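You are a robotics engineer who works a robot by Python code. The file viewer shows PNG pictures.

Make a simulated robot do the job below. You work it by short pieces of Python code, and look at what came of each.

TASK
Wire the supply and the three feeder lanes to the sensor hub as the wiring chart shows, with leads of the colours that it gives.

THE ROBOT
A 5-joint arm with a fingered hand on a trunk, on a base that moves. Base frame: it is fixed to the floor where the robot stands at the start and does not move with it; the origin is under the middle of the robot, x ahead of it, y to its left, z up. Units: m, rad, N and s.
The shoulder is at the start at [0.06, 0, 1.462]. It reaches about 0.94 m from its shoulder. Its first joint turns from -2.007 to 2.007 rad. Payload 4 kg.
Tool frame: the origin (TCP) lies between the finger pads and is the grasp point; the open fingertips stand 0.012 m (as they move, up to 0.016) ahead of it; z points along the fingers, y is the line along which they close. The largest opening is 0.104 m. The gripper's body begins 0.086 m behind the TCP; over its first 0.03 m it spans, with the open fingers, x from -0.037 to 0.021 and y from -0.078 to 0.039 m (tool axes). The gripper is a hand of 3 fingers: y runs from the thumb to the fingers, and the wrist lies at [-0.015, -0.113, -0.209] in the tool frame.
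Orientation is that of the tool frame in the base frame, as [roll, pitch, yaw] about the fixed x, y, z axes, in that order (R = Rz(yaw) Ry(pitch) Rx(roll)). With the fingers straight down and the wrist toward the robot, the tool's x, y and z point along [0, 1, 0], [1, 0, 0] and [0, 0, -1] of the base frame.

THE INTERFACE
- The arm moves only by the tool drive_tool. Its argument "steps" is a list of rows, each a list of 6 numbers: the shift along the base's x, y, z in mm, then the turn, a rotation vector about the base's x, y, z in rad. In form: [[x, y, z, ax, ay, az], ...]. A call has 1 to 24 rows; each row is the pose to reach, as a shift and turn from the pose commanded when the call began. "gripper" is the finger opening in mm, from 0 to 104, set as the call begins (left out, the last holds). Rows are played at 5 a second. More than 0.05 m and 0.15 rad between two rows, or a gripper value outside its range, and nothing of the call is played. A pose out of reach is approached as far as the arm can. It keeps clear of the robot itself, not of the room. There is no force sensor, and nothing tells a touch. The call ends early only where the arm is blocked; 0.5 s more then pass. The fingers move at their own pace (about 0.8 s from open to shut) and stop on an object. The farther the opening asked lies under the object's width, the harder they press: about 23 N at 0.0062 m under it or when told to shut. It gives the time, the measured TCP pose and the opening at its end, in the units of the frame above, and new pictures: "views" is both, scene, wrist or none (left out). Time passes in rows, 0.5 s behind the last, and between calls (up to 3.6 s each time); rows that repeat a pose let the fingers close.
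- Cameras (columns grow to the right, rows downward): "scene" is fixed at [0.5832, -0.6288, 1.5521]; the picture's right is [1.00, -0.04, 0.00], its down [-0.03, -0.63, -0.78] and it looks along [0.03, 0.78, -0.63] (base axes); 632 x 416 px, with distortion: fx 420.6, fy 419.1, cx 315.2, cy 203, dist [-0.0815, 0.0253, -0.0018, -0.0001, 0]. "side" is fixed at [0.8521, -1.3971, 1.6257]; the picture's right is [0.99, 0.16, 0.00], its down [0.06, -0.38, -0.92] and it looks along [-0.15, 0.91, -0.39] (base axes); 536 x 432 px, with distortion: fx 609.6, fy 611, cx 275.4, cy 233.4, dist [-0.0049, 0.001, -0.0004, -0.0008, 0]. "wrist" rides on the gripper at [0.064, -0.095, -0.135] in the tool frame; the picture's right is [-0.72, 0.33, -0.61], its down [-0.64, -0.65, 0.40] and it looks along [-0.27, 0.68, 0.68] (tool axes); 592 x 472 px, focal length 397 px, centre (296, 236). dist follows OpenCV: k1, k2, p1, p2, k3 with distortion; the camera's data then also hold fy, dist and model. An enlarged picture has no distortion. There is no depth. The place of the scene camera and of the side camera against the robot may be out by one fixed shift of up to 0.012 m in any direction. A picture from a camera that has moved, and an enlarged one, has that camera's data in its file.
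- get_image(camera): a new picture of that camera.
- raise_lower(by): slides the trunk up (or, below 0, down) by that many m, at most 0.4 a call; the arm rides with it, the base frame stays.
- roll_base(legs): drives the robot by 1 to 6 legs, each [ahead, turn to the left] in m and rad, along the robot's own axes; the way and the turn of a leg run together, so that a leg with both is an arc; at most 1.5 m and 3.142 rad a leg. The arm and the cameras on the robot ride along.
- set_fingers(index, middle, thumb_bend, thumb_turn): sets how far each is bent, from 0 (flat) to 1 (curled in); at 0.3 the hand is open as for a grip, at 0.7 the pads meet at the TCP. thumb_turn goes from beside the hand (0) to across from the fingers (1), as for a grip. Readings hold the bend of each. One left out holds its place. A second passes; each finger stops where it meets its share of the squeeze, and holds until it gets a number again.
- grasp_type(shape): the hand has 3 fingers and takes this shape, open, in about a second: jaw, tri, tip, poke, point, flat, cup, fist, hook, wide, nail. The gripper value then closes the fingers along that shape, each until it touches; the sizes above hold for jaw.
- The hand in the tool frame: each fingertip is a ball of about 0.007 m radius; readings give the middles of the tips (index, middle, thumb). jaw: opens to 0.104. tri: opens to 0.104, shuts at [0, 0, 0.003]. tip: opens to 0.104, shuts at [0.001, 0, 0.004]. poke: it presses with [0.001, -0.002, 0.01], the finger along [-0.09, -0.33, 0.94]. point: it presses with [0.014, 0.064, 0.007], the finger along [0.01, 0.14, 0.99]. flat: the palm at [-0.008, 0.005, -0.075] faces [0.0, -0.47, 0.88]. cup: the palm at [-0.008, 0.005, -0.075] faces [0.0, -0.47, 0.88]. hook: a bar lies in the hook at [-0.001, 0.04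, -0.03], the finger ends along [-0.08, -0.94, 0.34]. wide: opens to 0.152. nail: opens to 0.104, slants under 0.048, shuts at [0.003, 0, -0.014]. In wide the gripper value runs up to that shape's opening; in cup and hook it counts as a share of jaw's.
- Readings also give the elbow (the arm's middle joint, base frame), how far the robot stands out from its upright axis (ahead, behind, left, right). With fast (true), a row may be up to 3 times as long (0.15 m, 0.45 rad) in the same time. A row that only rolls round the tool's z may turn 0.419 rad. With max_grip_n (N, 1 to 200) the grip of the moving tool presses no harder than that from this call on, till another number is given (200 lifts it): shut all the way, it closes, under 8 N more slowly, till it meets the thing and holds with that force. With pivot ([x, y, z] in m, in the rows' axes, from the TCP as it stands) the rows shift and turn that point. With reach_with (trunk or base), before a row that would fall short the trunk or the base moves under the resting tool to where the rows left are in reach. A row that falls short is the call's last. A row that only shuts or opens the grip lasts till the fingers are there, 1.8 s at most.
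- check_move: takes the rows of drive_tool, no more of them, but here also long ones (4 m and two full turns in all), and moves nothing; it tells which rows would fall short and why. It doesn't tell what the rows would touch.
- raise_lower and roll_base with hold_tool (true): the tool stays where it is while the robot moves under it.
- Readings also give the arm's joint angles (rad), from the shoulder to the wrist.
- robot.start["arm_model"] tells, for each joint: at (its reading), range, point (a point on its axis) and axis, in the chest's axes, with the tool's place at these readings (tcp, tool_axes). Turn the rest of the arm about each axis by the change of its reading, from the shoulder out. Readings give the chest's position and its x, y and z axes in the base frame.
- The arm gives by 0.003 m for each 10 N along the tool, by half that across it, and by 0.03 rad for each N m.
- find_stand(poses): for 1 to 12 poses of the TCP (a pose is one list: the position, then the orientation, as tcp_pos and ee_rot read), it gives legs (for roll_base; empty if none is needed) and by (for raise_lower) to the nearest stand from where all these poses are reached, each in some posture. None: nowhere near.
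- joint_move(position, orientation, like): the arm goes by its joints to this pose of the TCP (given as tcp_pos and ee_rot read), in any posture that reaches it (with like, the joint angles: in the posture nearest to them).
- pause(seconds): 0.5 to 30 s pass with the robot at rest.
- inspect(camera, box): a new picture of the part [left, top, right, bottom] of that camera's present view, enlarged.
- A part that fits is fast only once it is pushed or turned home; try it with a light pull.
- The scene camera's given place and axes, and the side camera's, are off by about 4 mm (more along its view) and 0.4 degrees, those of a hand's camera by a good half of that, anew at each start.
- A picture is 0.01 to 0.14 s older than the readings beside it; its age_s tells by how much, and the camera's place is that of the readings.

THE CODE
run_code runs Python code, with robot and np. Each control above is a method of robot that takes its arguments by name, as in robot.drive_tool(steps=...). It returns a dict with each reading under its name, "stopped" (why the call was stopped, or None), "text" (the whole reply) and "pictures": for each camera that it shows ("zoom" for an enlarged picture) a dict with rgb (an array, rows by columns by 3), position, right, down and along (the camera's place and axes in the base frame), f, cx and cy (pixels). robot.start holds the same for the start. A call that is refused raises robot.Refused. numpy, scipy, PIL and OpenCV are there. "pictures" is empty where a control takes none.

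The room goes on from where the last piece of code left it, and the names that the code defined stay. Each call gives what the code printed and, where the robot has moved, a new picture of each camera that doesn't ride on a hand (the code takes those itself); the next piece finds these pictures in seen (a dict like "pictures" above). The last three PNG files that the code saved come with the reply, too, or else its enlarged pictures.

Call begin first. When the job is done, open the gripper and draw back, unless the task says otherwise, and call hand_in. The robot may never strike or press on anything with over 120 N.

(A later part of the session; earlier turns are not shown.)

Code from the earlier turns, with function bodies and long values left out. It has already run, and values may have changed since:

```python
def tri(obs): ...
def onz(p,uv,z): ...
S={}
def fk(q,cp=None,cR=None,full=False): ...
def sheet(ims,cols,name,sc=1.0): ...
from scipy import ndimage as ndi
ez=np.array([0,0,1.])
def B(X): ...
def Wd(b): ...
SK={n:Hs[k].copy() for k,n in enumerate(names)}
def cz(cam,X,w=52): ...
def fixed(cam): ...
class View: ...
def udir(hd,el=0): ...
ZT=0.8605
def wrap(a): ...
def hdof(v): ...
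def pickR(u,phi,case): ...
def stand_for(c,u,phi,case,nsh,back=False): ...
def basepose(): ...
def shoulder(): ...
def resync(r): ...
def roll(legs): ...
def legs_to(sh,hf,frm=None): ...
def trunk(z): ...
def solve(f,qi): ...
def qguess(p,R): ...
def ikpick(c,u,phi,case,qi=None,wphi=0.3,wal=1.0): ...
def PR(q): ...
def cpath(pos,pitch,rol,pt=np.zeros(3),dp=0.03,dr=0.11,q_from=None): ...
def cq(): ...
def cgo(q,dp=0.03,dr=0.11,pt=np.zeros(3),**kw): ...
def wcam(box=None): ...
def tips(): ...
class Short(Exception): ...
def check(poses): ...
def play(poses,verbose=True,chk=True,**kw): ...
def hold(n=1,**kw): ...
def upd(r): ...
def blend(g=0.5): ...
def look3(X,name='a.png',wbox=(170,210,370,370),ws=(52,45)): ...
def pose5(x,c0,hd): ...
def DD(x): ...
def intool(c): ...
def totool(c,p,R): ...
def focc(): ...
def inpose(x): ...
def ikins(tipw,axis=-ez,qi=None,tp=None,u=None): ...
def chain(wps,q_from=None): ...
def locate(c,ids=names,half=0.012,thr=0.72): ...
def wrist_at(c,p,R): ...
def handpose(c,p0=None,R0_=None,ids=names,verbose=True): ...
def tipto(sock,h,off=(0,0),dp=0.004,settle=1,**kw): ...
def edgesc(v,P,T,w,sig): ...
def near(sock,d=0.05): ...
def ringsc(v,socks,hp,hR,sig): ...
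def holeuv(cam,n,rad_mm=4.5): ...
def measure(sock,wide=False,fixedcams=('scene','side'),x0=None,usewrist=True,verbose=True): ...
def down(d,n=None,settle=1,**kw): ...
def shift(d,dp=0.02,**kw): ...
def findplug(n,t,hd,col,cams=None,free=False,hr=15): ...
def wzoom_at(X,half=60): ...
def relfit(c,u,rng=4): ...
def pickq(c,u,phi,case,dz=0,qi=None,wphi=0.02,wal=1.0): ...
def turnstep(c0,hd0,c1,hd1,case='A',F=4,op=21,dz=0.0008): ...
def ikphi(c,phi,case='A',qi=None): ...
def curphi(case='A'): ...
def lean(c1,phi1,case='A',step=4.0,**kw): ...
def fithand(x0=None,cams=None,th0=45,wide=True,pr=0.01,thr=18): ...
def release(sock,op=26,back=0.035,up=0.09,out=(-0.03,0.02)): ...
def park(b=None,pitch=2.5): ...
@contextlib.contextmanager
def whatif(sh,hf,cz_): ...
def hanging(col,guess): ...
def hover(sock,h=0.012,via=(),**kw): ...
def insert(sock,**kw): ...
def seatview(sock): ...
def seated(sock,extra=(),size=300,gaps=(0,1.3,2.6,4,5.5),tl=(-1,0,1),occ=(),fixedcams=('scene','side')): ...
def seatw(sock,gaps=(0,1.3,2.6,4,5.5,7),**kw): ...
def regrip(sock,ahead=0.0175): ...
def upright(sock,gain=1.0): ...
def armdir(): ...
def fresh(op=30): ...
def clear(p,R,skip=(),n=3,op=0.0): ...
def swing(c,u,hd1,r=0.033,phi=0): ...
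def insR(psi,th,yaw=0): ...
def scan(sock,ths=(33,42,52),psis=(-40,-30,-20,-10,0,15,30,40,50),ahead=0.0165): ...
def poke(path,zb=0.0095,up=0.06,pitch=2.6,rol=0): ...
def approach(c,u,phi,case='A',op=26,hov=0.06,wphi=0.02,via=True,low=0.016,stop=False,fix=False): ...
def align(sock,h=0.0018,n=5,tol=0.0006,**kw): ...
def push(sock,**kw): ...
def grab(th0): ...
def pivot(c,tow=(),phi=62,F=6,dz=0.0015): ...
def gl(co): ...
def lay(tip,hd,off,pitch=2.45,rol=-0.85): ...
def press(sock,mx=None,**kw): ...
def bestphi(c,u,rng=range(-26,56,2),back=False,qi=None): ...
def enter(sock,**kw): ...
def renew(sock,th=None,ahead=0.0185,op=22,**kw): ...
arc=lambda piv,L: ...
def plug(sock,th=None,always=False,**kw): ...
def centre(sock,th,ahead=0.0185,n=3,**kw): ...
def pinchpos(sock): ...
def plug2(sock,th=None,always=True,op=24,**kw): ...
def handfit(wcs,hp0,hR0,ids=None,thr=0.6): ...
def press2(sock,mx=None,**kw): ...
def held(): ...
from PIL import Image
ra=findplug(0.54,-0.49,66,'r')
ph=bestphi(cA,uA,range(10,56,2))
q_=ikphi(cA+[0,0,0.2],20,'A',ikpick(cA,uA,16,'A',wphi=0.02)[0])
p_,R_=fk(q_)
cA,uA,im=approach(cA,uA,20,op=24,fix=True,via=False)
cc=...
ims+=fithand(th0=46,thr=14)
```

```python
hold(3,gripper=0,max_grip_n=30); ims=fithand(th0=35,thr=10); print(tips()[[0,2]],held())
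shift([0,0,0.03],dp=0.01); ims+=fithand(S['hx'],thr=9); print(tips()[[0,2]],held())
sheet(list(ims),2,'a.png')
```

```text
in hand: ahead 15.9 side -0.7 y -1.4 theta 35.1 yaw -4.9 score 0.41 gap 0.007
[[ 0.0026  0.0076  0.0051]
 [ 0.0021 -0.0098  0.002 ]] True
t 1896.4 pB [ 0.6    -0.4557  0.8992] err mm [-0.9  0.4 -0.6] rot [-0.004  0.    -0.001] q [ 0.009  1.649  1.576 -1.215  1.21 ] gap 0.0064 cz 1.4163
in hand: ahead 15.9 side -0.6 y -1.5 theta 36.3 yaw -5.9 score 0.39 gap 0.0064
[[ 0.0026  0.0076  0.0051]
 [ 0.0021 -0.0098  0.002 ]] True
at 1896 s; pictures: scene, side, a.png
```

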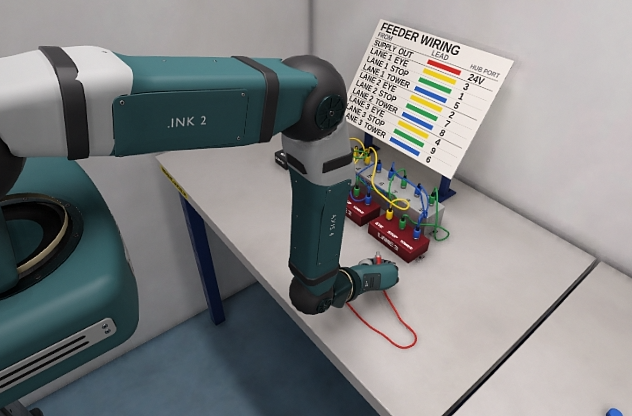

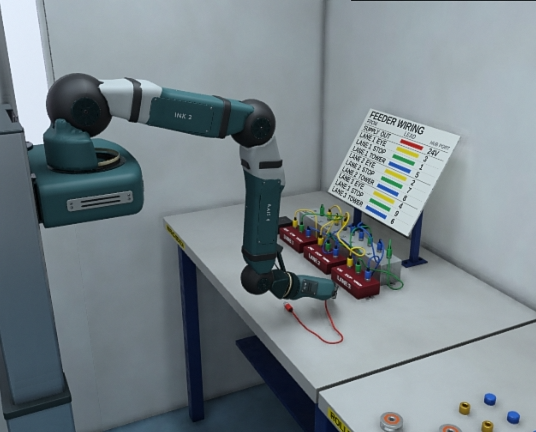

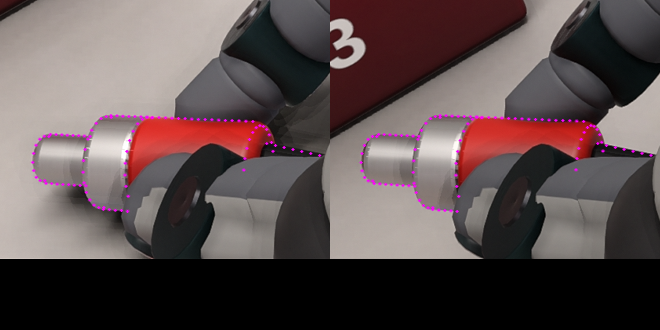

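```python
play(chain([((0.58,-0.38,0.98),2.05,0.7,0.02),((0.54,-0.26,1.06),2.25,0.0,0.02),((0.50,-0.15,1.12),2.45,-0.85,0.02)]))
ims=fithand(S['hx'],thr=9); print(tips()[[0,2]],held())
Image.fromarray(fixed('side')['rgb']).save('b.png')
sheet(list(ims),2,'a.png')
```

```text
t 1901.3 pB [ 0.4983 -0.1502  1.1202] err mm [-1.7 -0.2  0.2] rot [ 0.001 -0.001  0.002] q [-0.665  0.785  1.932 -0.269 -0.852] gap 0.0056 cz 1.4163
in hand: ahead 17.3 side -1.1 y -1.6 theta 40.9 yaw 2.5 score 0.39 gap 0.0056
[[ 0.      0.008   0.0045]
 [ 0.0044 -0.0093  0.0036]] True
at 1903 s; pictures: scene, side, b.png, a.png
```

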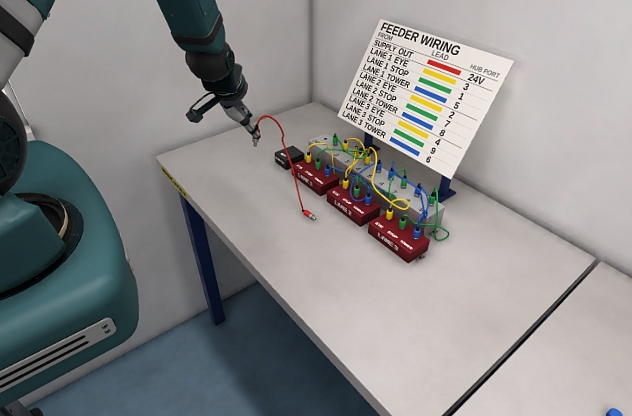

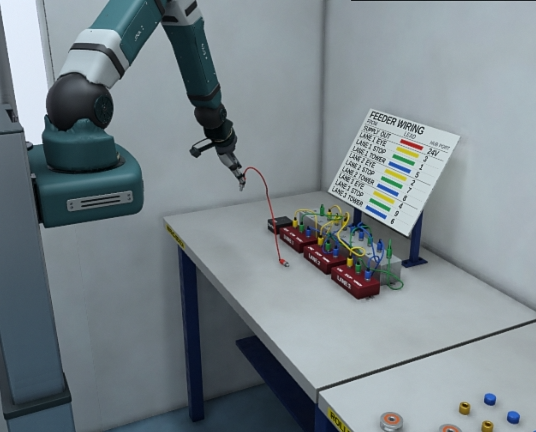

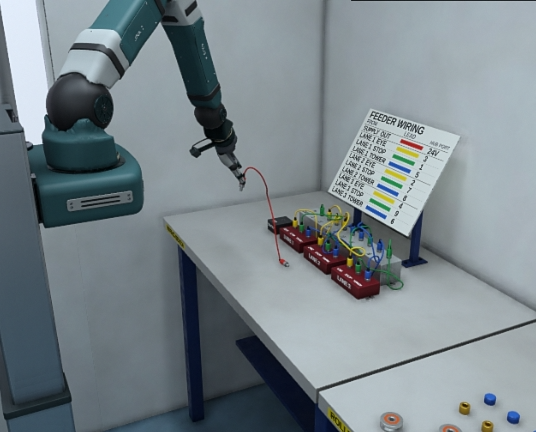

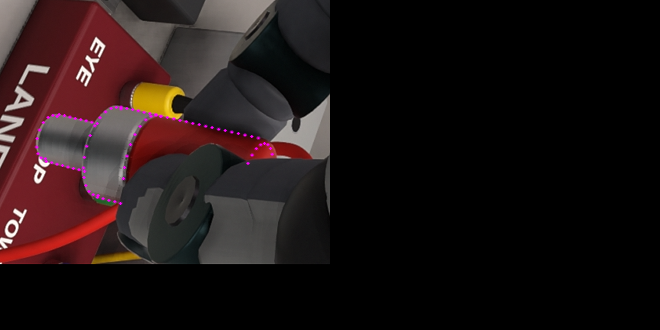

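```python
play(chain([((0.48,-0.14,1.22),2.45,-0.85,0.015),((0.46,-0.10,1.29),2.45,-0.85,0.015),((0.40,0.10,1.29),2.45,-0.85,0.015)]))
print(held())
roll([[0.11,0]])
ims=fithand(S['hx'],thr=9); print(tips()[[0,2]],held(),B(S['p']))
X_=Wd([0.56,0.08,1.08])
sheet([cz('scene',X_,110)['rgb'],cz('side',X_,110)['rgb']]+list(ims),3,'a.png')
```

```text
t 1909.7 pB [0.3997 0.1007 1.2896] err mm [-0.3  0.7 -0.4] rot [ 0.004  0.004 -0.002] q [-1.047  0.703  1.438  0.304 -0.843] gap 0.006 cz 1.4163
True
base [ 0.094  -0.4953] hd 0.4 shoulder [ 0.153  -0.4916  1.4178]
in hand: ahead 17.3 side 0.5 y -1.9 theta 43.8 yaw -1.3 score 0.38 gap 0.006
[[ 0.0009  0.0074  0.004 ]
 [ 0.0011 -0.0107  0.0031]] True [0.5082 0.1013 1.2886]
at 1914 s; pictures: scene, side, a.png
```

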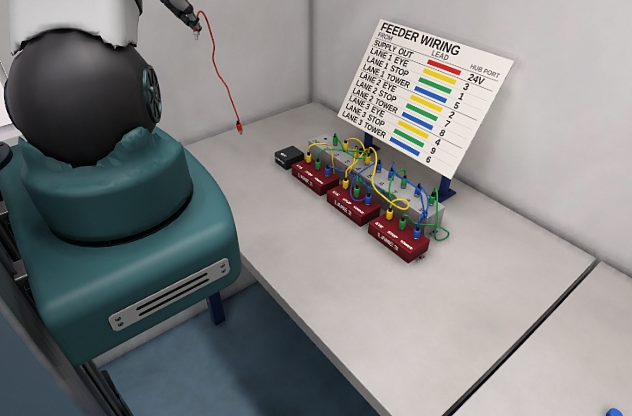

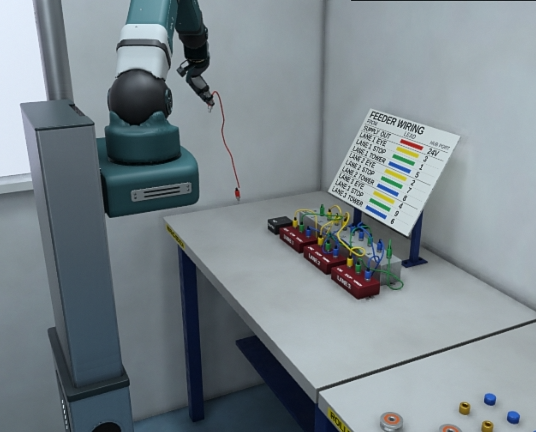

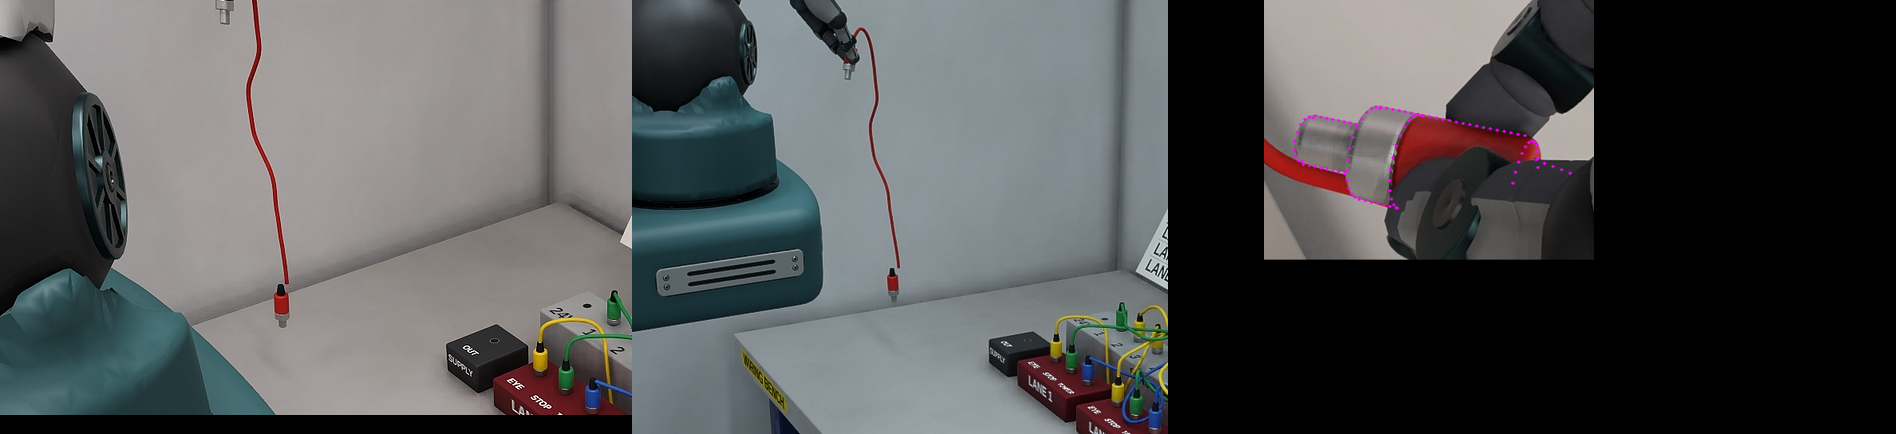

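```python
upd(robot.pause(seconds=3))
X_=Wd([0.56,0.08,0.97])
obs=[]
for k in range(2):
    c1,c2=cz('scene',X_,60),cz('side',X_,60)
    def redc(c):
        a=c['rgb'].astype(int); m=(a[...,0]>90)&(a[...,0]>2.2*a[...,1])&(a[...,0]>2.2*a[...,2])
        m=ndi.binary_opening(m,iterations=5); L,n_=ndi.label(m); 
        cs=[ndi.center_of_mass(L==i+1)[::-1] for i in range(n_)]
        return min(cs,key=lambda p:np.hypot(p[0]-a.shape[1]/2,p[1]-a.shape[0]/2))
    u1,u2=redc(c1),redc(c2); r_=tri([(c1,u1),(c2,u2)]); print(u1,u2,r_); obs.append(r_)
    upd(robot.pause(seconds=0.6))
sheet([c1['rgb'],c2['rgb']],2,'a.png')
```

```text
(np.float64(322.7153284671533), np.float64(160.29683698296836)) (np.float64(276.51063829787233), np.float64(197.7612293144208)) (array([0.3987, 0.4621, 0.96  ]), [2.31, 2.31])
(np.float64(320.51616766467066), np.float64(165.46586826347306)) (np.float64(266.9303370786517), np.float64(203.35280898876405)) (array([0.3957, 0.4547, 0.9592]), [5.1, 5.1])
at 1923 s; pictures: scene, side, a.png
```

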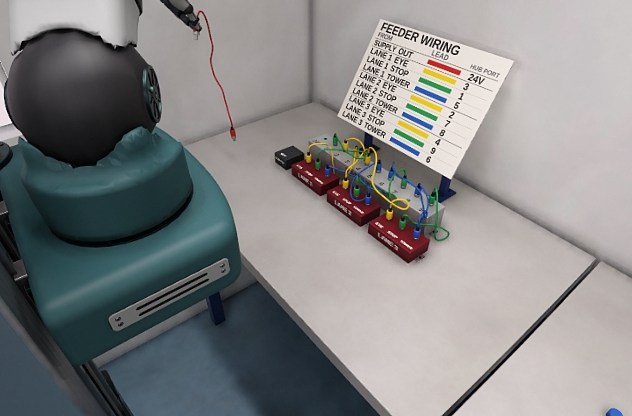

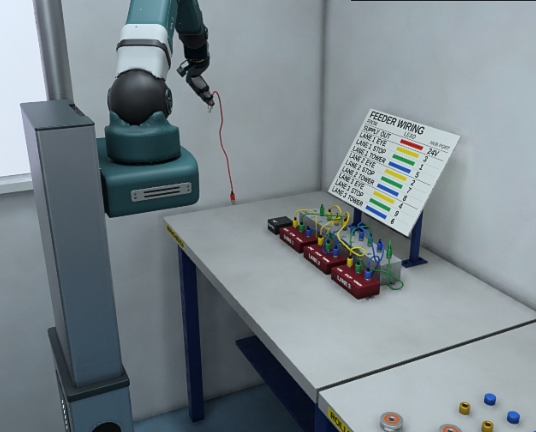

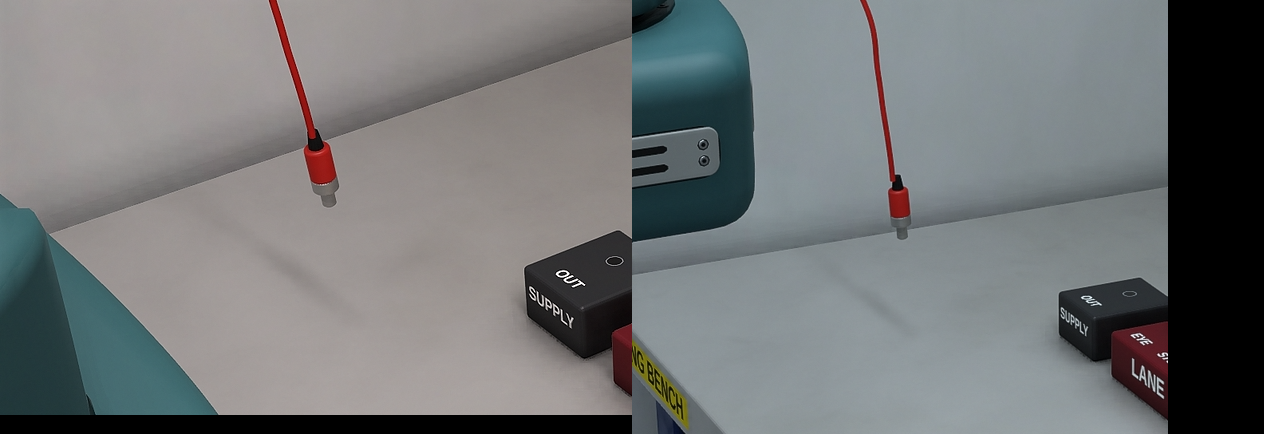

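```python
upd(robot.pause(seconds=6))
obs=[]
for k in range(4):
    c1,c2=cz('scene',X_,60),cz('side',X_,60)
    u1,u2=redc(c1),redc(c2); r_=tri([(c1,u1),(c2,u2)]); print(B(r_[0]),r_[1]); obs.append(B(r_[0]))
    upd(robot.pause(seconds=0.5))
off_=np.mean(obs,0)-[0,0,0.029]-B(S['p']); print(off_,held(),tips()[[0,2]])
```

```text
[0.5528 0.1036 0.97  ] [4.18, 4.18]
[0.5415 0.106  0.9656] [3.54, 3.54]
[0.5393 0.1123 0.9637] [0.45, 0.45]
[0.5496 0.1135 0.9663] [1.98, 1.98]
[ 0.0387  0.0086 -0.3522] True [[ 0.0016  0.0067  0.0036]
 [ 0.0011 -0.0107  0.0031]]
at 1937 s; pictures: scene, side, 4167_zoom.png, 4169_zoom.png, 4170_zoom.png
```

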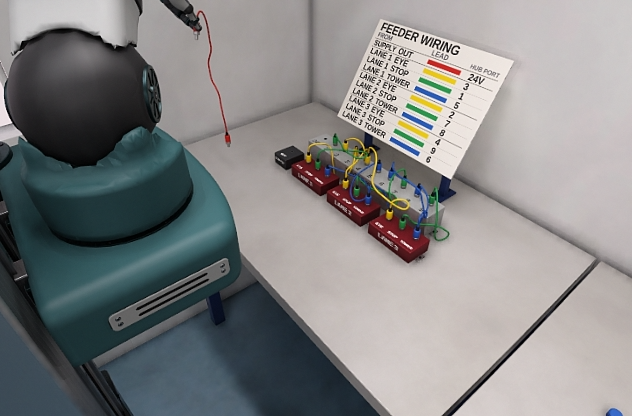

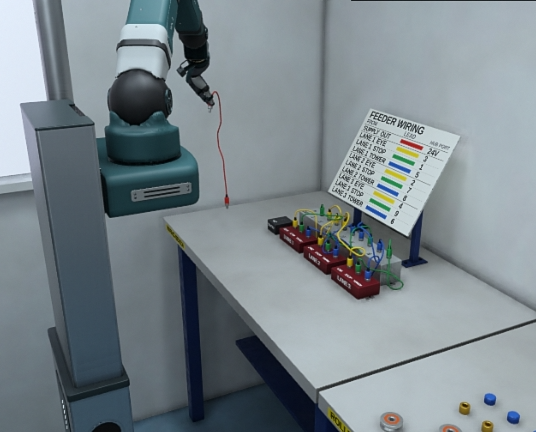

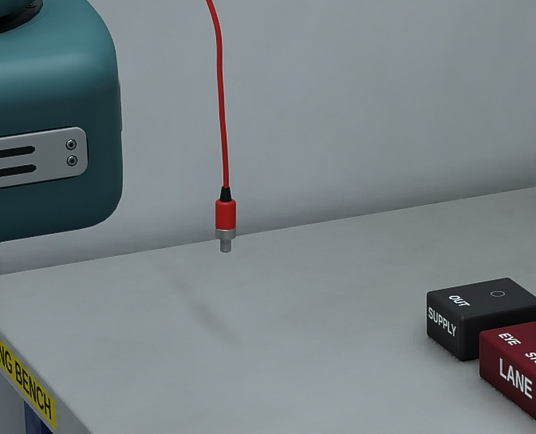

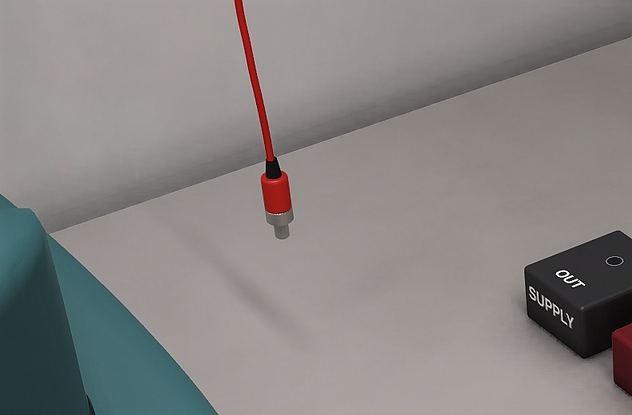

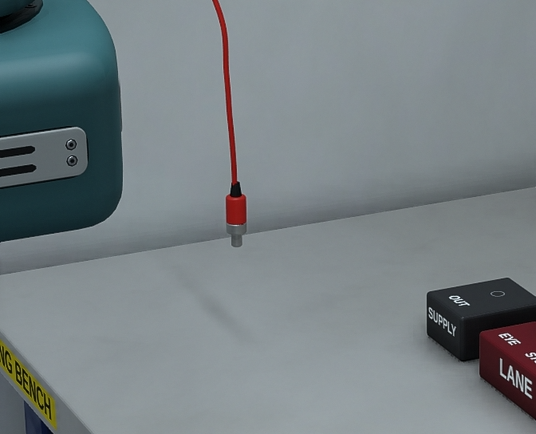

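```python
lay((0.575,0.15),95,off_)
print(held(),tips()[[0,2]])
X_=Wd([0.58,0.08,0.95])
sheet([cz('scene',X_,100)['rgb'],cz('side',X_,90)['rgb']],2,'a.png')
```

```text
t 1945.4 pB [0.5436 0.0418 1.1291] err mm [-1.4  0.1  1.4] rot [ 0.006 -0.002  0.003] q [-0.956  0.925  1.569 -0.051 -0.852] gap 0.0053 cz 1.4167
True [[ 0.0026  0.0081  0.0035]
 [ 0.0021 -0.0109  0.0024]]
at 1945 s; pictures: scene, side, a.png
```

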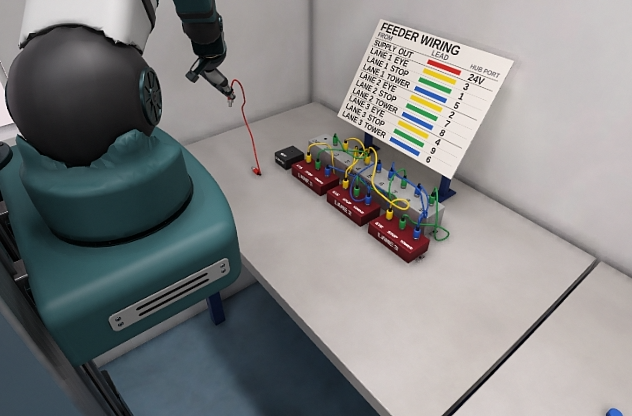

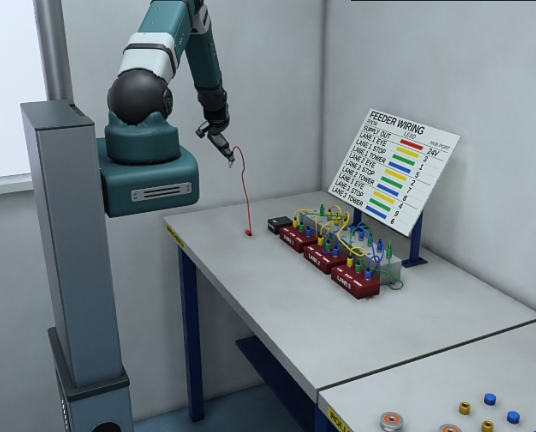

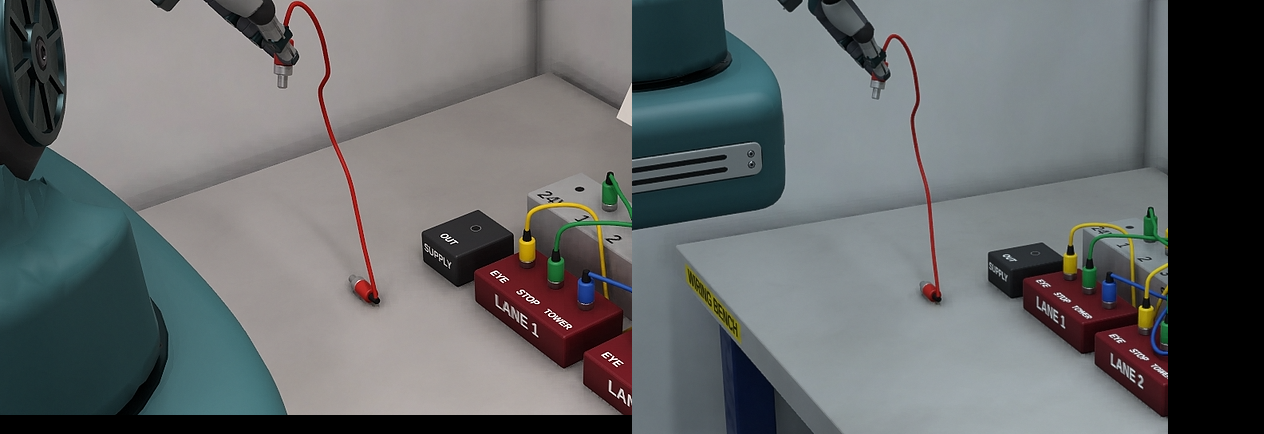

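```python
rb=findplug(0.58,0.06,90,'r',hr=30)
play(chain([((0.545,-0.02,1.07),2.4,-0.9,0.012),((0.555,-0.06,1.00),2.3,-1.0,0.012)]))
print(held(),tips()[[0,2]])
rb=findplug(*B(rb[0])[:2],hdof(rb[1]),'r',hr=30)
X_=Wd([0.60,0.0,0.93])
sheet([cz('scene',X_,90)['rgb'],cz('side',X_,80)['rgb']],2,'a.png')
```

```text
plug centre [0.5848 0.0616 0.868 ] hd 69.0 el 0.0 score 0.09
t 1948.9 pB [ 0.5539 -0.0587  1.0007] err mm [-1.1  1.3  0.7] rot [ 0.003  0.002 -0.   ] q [-0.852  1.157  1.778 -0.639 -0.997] gap 0.0053 cz 1.4167
True [[ 0.0026  0.0081  0.0035]
 [ 0.0021 -0.0109  0.0024]]
plug centre [0.5879 0.0617 0.868 ] hd 60.3 el 0.0 score 0.09
at 1950 s; pictures: scene, side, a.png
```

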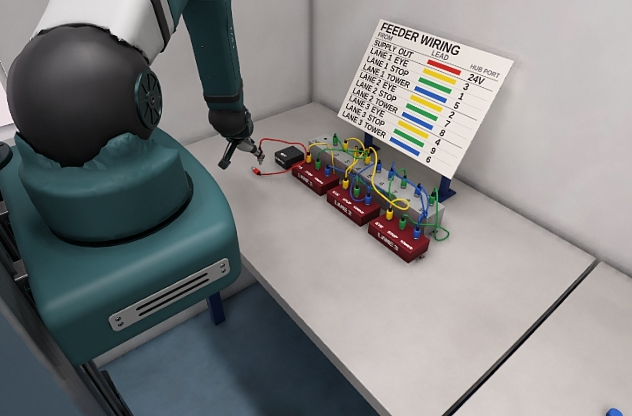

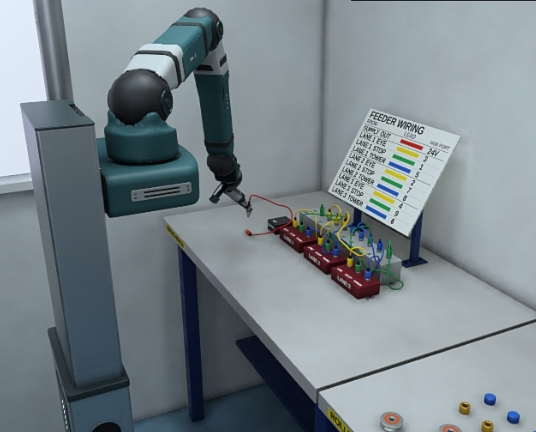

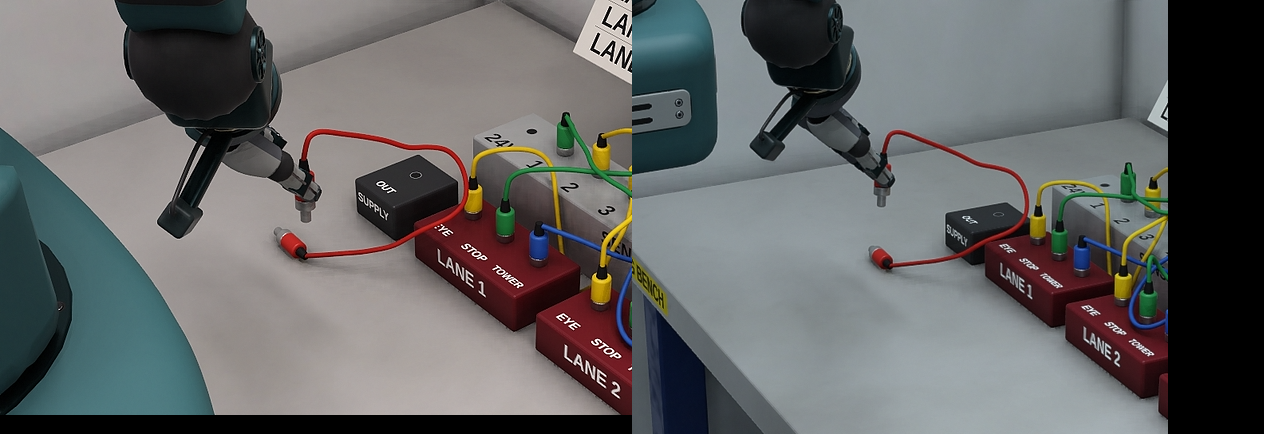

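```python
c1=cz('scene',X_,90); Xp=onz(c1,(293,243),ZT+0.0075); print(B(Xp))
rb=findplug(*B(Xp)[:2],90,'r',hr=30)
trunk(1.35) if False else None
play(chain([((0.58,-0.04,1.08),2.3,-1.0,0.015),((0.66,0.0,1.10),2.3,-1.0,0.015)]))
print(held(),tips()[[0,2]])
ims=[cz('scene',Wd([0.68,0.03,0.96]),90)['rgb'],cz('side',Wd([0.68,0.03,0.96]),80)['rgb']]
sheet(ims,2,'a.png')
```

```text
[0.6026 0.0511 0.868 ]
plug centre [0.601  0.0469 0.868 ] hd 88.3 el 0.0 score 0.47
t 1952.7 pB [ 0.6599 -0.0008  1.101 ] err mm [-0.1 -0.8  1. ] rot [-0.    -0.004  0.004] q [-0.794  1.066  1.459 -0.225 -1.005] gap 0.0053 cz 1.4167
True [[ 0.0026  0.0081  0.0035]
 [ 0.0021 -0.0109  0.0024]]
at 1953 s; pictures: scene, side, a.png
```

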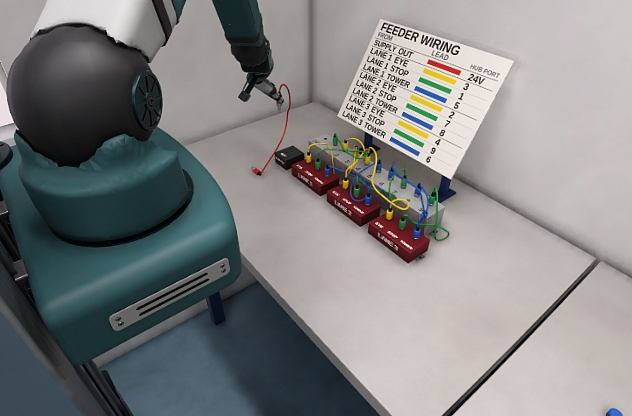

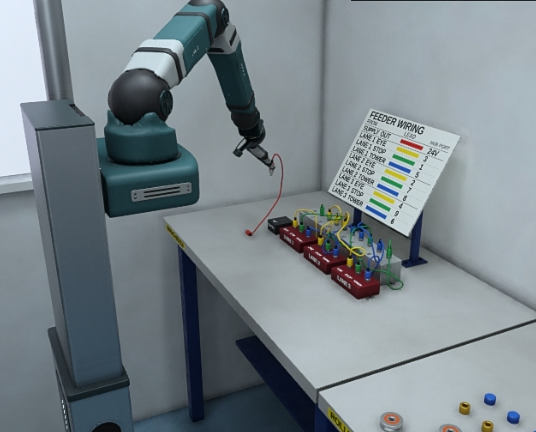

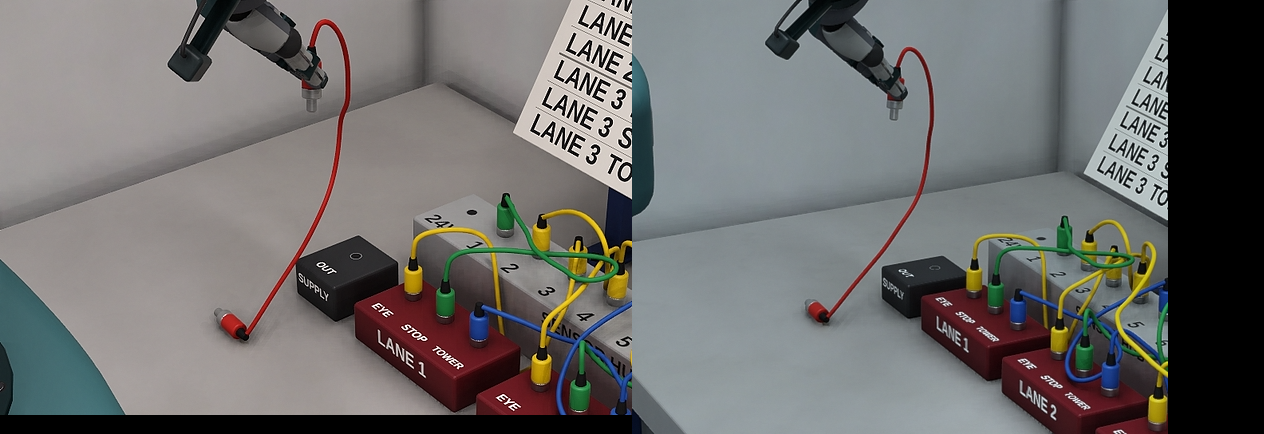

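```python
trunk(1.35)
print(B(S['p']))
play(chain([((0.70,0.03,1.0),2.27,-1.02,0.012)]))
print(held(),tips()[[0,2]])
ims=[cz('scene',Wd([0.70,0.02,0.94]),80)['rgb'],cz('side',Wd([0.70,0.02,0.94]),70)['rgb'],wcam()['rgb']]
sheet(ims,3,'a.png')
```

```text
[ 0.6593 -0.0001  1.0345]
t 1955.6 pB [0.7    0.0284 0.9998] err mm [-0.  -1.6 -0.2] rot [-0.     0.009 -0.011] q [-0.782  1.264  1.161 -0.155 -1.009] gap 0.0053 cz 1.3516
True [[ 0.0026  0.0081  0.0035]
 [ 0.0021 -0.0109  0.0024]]
at 1956 s; pictures: scene, side, a.png
```

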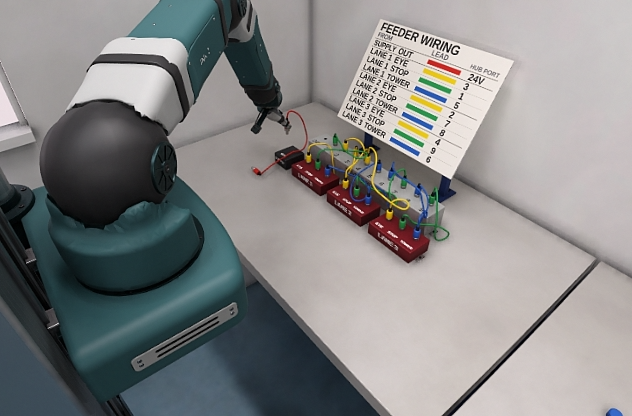

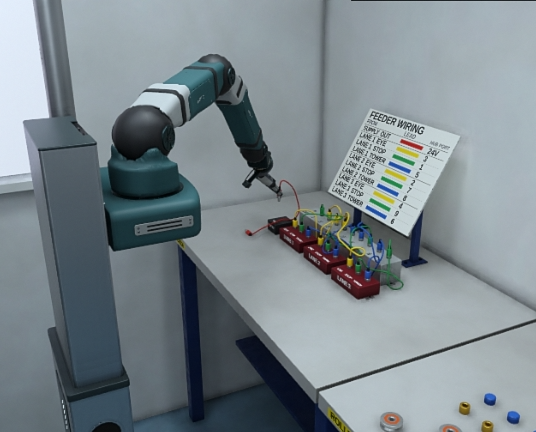

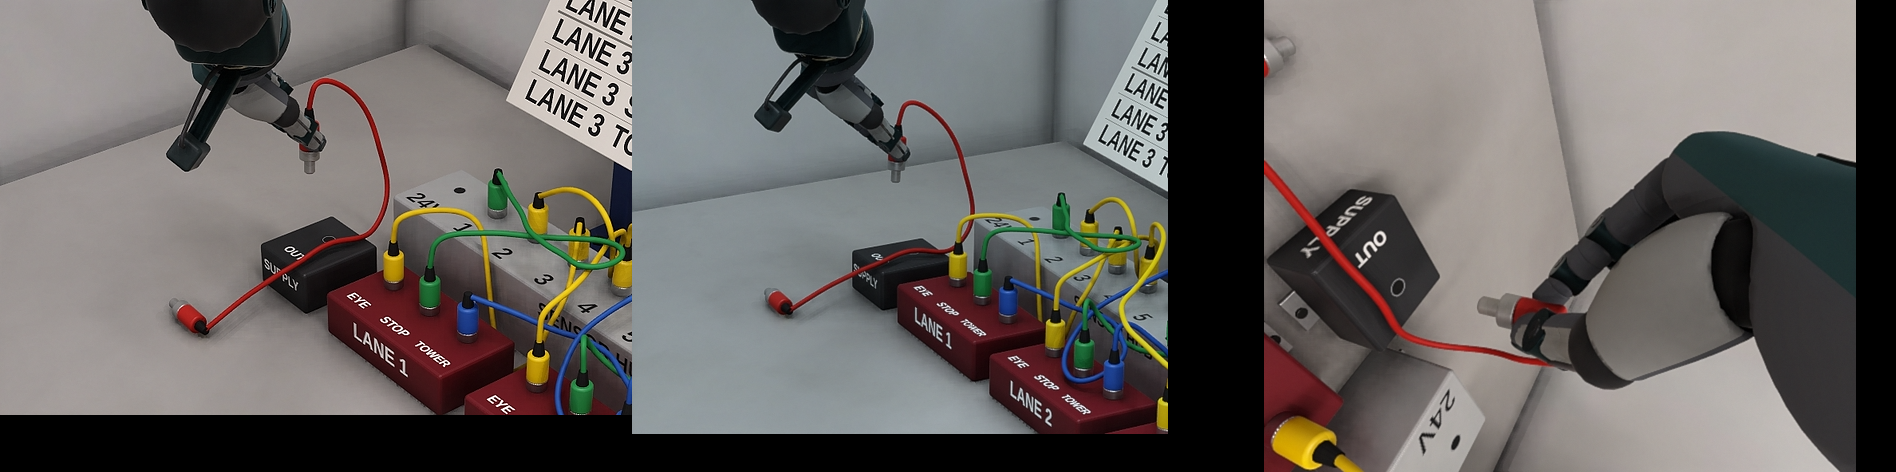

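```python
play(chain([((0.685,-0.01,1.0),2.27,-1.02,0.01),((0.68,-0.01,0.965),2.27,-1.02,0.01)]))
ims=[cz('scene',Wd([0.70,0.02,0.93]),70)['rgb'],wcam()['rgb']]
play(chain([((0.705,0.03,0.962),2.27,-1.02,0.01)]))
ims+=[cz('scene',Wd([0.70,0.02,0.93]),70)['rgb'],wcam()['rgb']]
print(held(),tips()[[0,2]])
sheet(ims,2,'a.png')
```

```text
t 1957.8 pB [ 0.6796 -0.01    0.9642] err mm [-0.4  0.  -0.8] rot [-0.005  0.008 -0.008] q [-0.763  1.257  1.325 -0.305 -1.011] gap 0.0053 cz 1.3516
t 1959.6 pB [0.7045 0.0291 0.9617] err mm [-0.5 -0.9 -0.3] rot [ 0.001  0.005 -0.008] q [-0.778  1.372  1.063 -0.166 -1.012] gap 0.0053 cz 1.3516
True [[ 0.0026  0.0081  0.0035]
 [ 0.0021 -0.0109  0.0024]]
at 1960 s; pictures: scene, side, a.png
```

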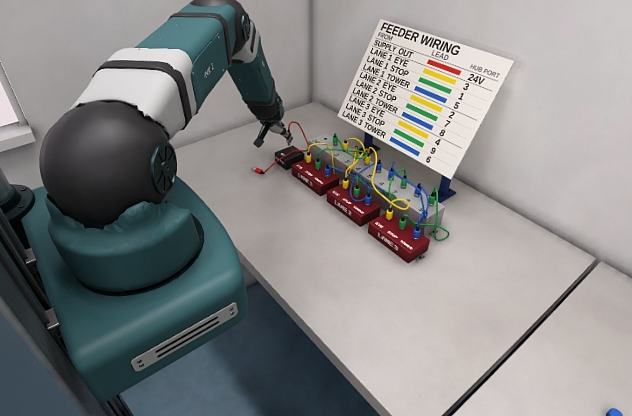

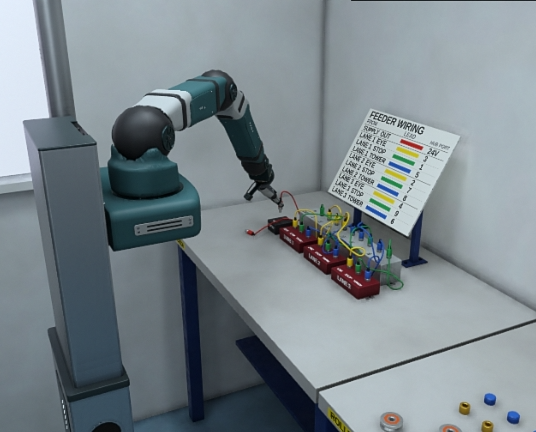

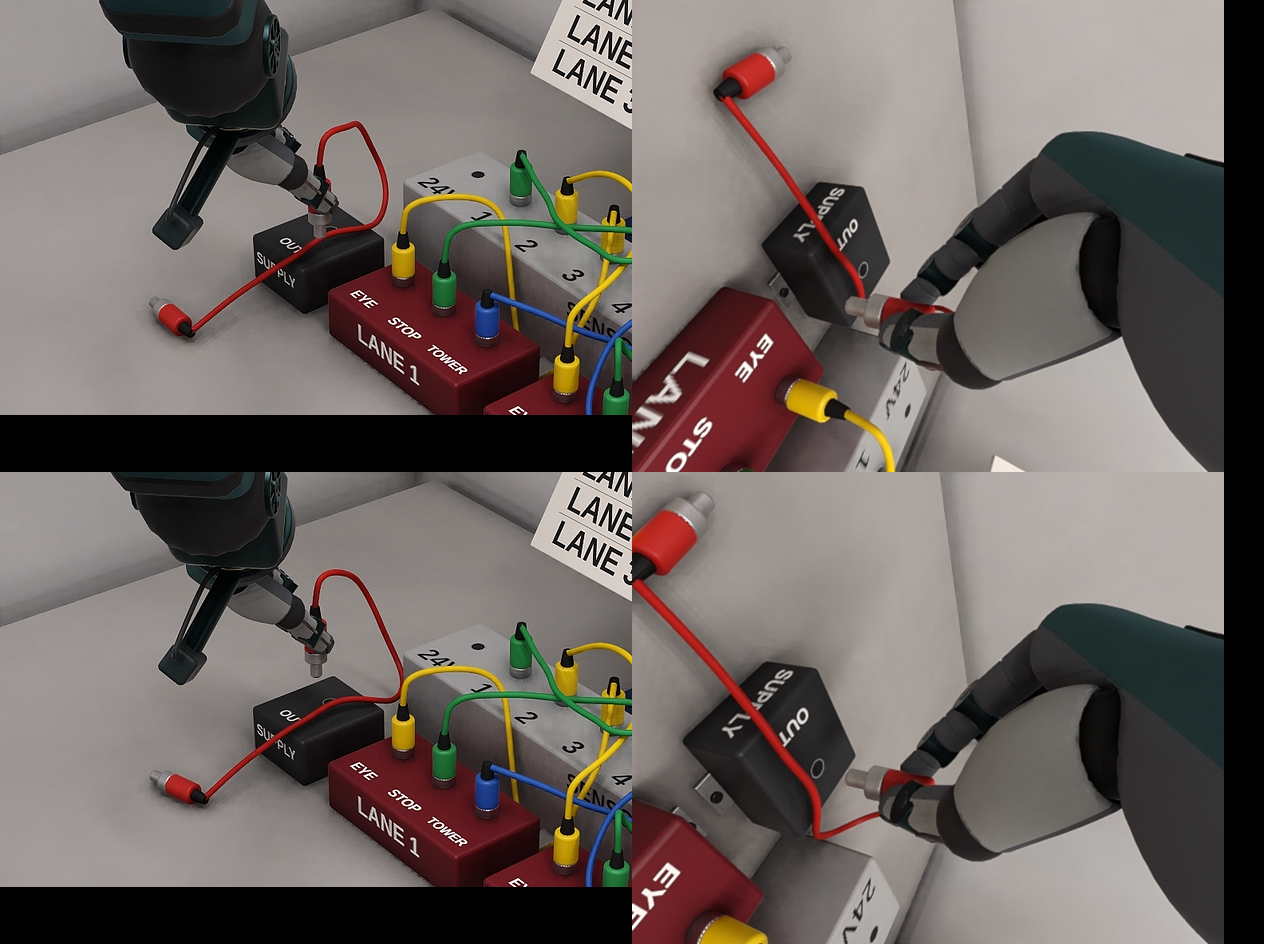

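```python
play(chain([((0.67,0.0,1.09),2.27,-1.02,0.015),((0.67,-0.035,1.09),2.27,-1.02,0.015),((0.685,-0.035,1.02),2.27,-1.02,0.01)]))
ims=[cz('scene',Wd([0.70,0.0,0.94]),80)['rgb'],cz('side',Wd([0.70,0.0,0.94]),70)['rgb'],wcam()['rgb']]
print(held(),tips()[[0,2]])
sheet(ims,3,'a.png')
```

```text
t 1964.3 pB [ 0.685  -0.0372  1.0191] err mm [ 0.  -2.2 -0.9] rot [-0.003  0.005 -0.005] q [-0.733  1.094  1.475 -0.295 -1.016] gap 0.0053 cz 1.3516
True [[ 0.0026  0.0081  0.0035]
 [ 0.0021 -0.0109  0.0024]]
at 1964 s; pictures: scene, side, a.png
```

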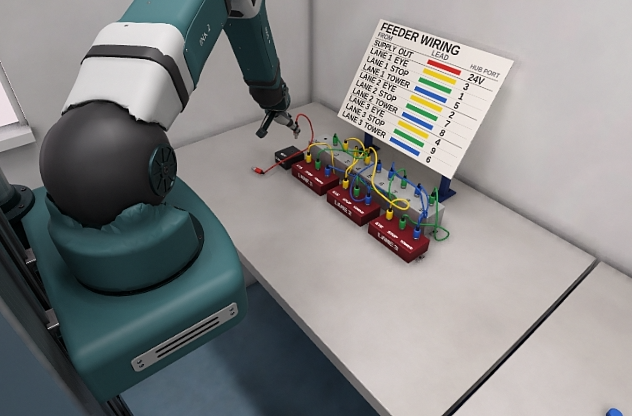

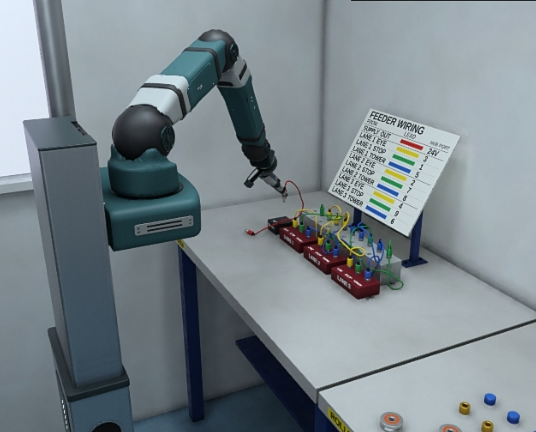

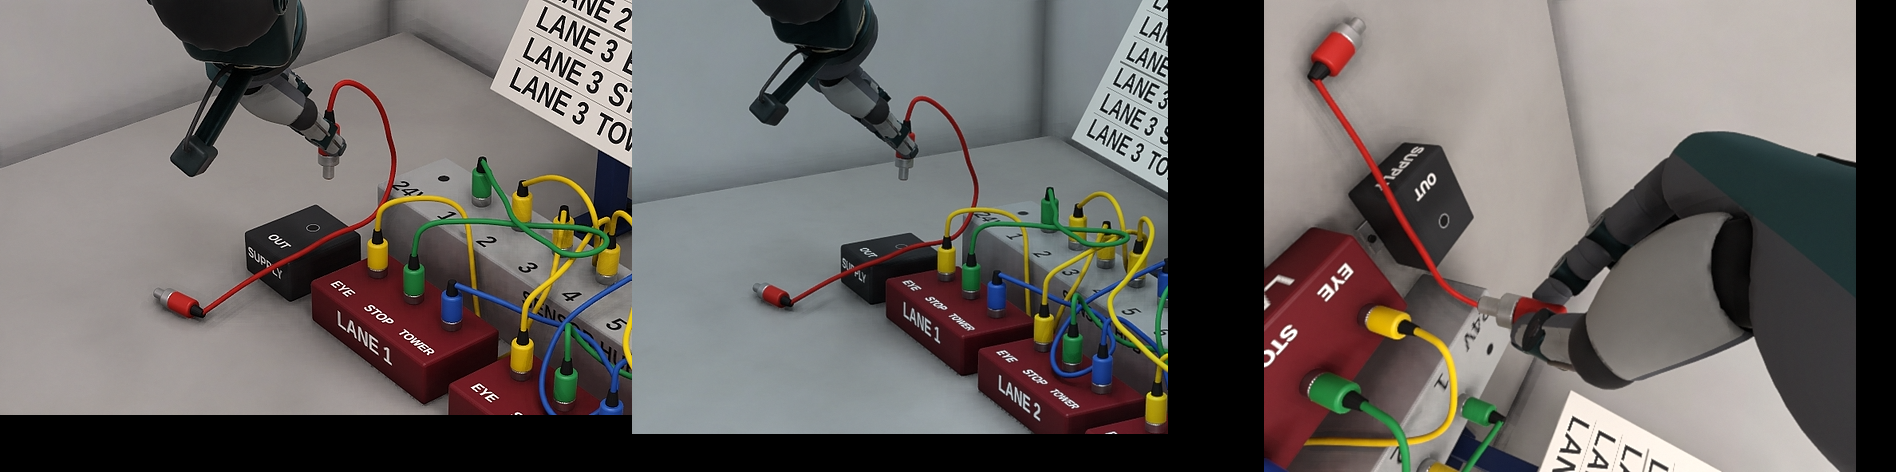

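```python
play(chain([((0.68,-0.02,0.985),2.27,-1.02,0.01),((0.70,0.02,0.968),2.27,-1.02,0.01)]),verbose=False)
S['bias']=Wd([0.001,0.002,0.001])
blend(); ims=fithand(S['hx'],thr=9)
q_=ikins(SK['OUT']+[0,0,0.012]-S['bias']); print(q_,clear(*fk(q_))); cgo(q_,pt=S['tip'],dp=0.01,verbose=False); blend(0.3); hold(1)
im=measure('OUT',wide=True)
print(held(),tips()[[0,2]])
sheet(im,3,'a.png'); sheet([cz('scene',Wd([0.70,0.02,0.93]),70)['rgb'],wcam()['rgb']],2,'b.png')
```

```text
in hand: ahead 17.5 side -1.4 y -1.4 theta 44.0 yaw -0.2 score 0.42 gap 0.0053
[-0.7733  1.4738  0.9618 -0.2561 -1.0105] [(34, 'itip', 'supply'), (46, 'ttip', 'hub'), (53, 'tip_', '1E')]
 holes 2 [('OUT', 0.76, 0.1), ('OUT', 0.84, 0.1)] sd [1.13 0.67 0.75]
ahead 17.7 side -2.0 y -1.1 th 45.2 yaw -1.0 scores [0.41 0.34 0.43] hand-cmd [0.3 2.3 1. ] | TIP [-0.64 -0.32 11.64] tilt [-1.4 -0.7] gap 0.0053
True [[ 0.0026  0.0081  0.0035]
 [ 0.0021 -0.0109  0.0024]]
at 1968 s; pictures: scene, side, a.png, b.png
```

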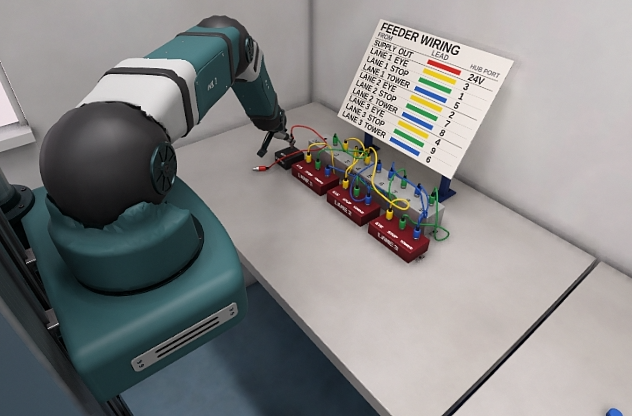

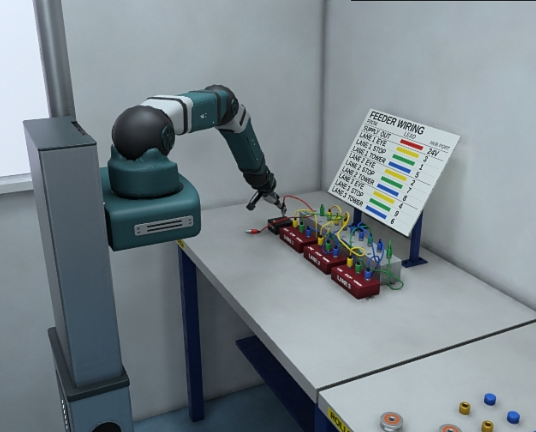

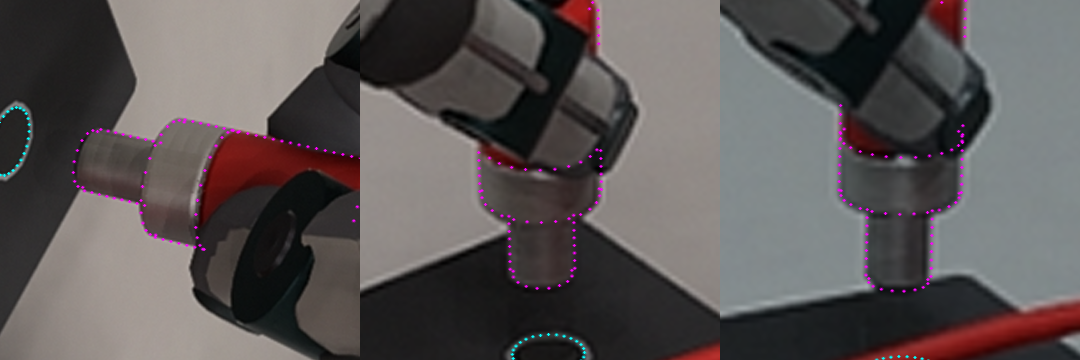

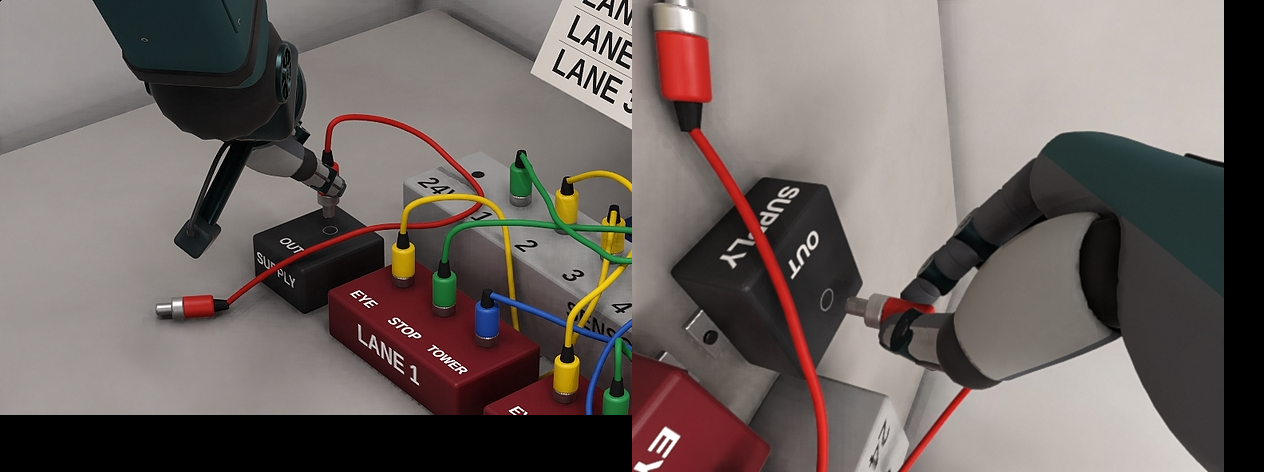

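```python
ok,im=align('OUT'); print(ok)
if ok:
    ok,im2=enter('OUT'); im+=im2
print(ok,S['q'],tips()[[0,2]])
sheet(im,3,'a.png')
```

```text
holes 1 [('OUT', 0.61, 0.0)] sd [1.17 0.7  0.66]
ahead 17.6 side -2.0 y -1.1 th 45.6 yaw -1.0 scores [0.32 0.24 0.33] hand-cmd [-0.4  2.3  0.5] | TIP [-0.93 -0.08  1.35] tilt [-0.4 -0. ] gap 0.0053
 holes 2 [('OUT', 0.62, 0.11), ('OUT', 0.73, 0.12)] sd [1.17 0.7  0.65]
ahead 17.9 side -2.5 y -0.7 th 45.5 yaw -1.2 scores [0.32 0.22 0.34] hand-cmd [-0.   2.7  1.3] | TIP [0.66 0.62 2.15] tilt [ 0.1 -0.2] gap 0.0053
 holes 1 [('OUT', 0.62, 0.0)] sd [1.17 0.7  0.65]
ahead 17.7 side -2.0 y -1.0 th 45.7 yaw -1.1 scores [0.31 0.23 0.32] hand-cmd [-0.2  2.5  0.6] | TIP [-0.77 -0.37  1.45] tilt [-0.2  0. ] gap 0.0053
 holes 2 [('OUT', 0.6, 0.12), ('OUT', 0.66, 0.12)] sd [1.17 0.7  0.65]
ahead 17.8 side -2.0 y -0.9 th 46.7 yaw -2.5 scores [0.31 0.24 0.34] hand-cmd [-0.6  3.   0.9] | TIP [-0.91 -0.1   1.89] tilt [-1.1 -1.3] gap 0.0053
 holes 2 [('OUT', 0.61, 0.14), ('OUT', 0.69, 0.14)] sd [1.18 0.71 0.61]
ahead 17.9 side -2.5 y -0.7 th 45.6 yaw -1.4 scores [0.32 0.23 0.33] hand-cmd [-0.6  2.7  0.4] | TIP [0.87 0.52 1.36] tilt [1.2 1.1] gap 0.0053
False
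False [-0.771  1.51   0.96  -0.351 -1.019] [[ 0.0026  0.0081  0.0035]
 [ 0.0021 -0.0109  0.0024]]
at 1976 s; pictures: scene, side, a.png
```

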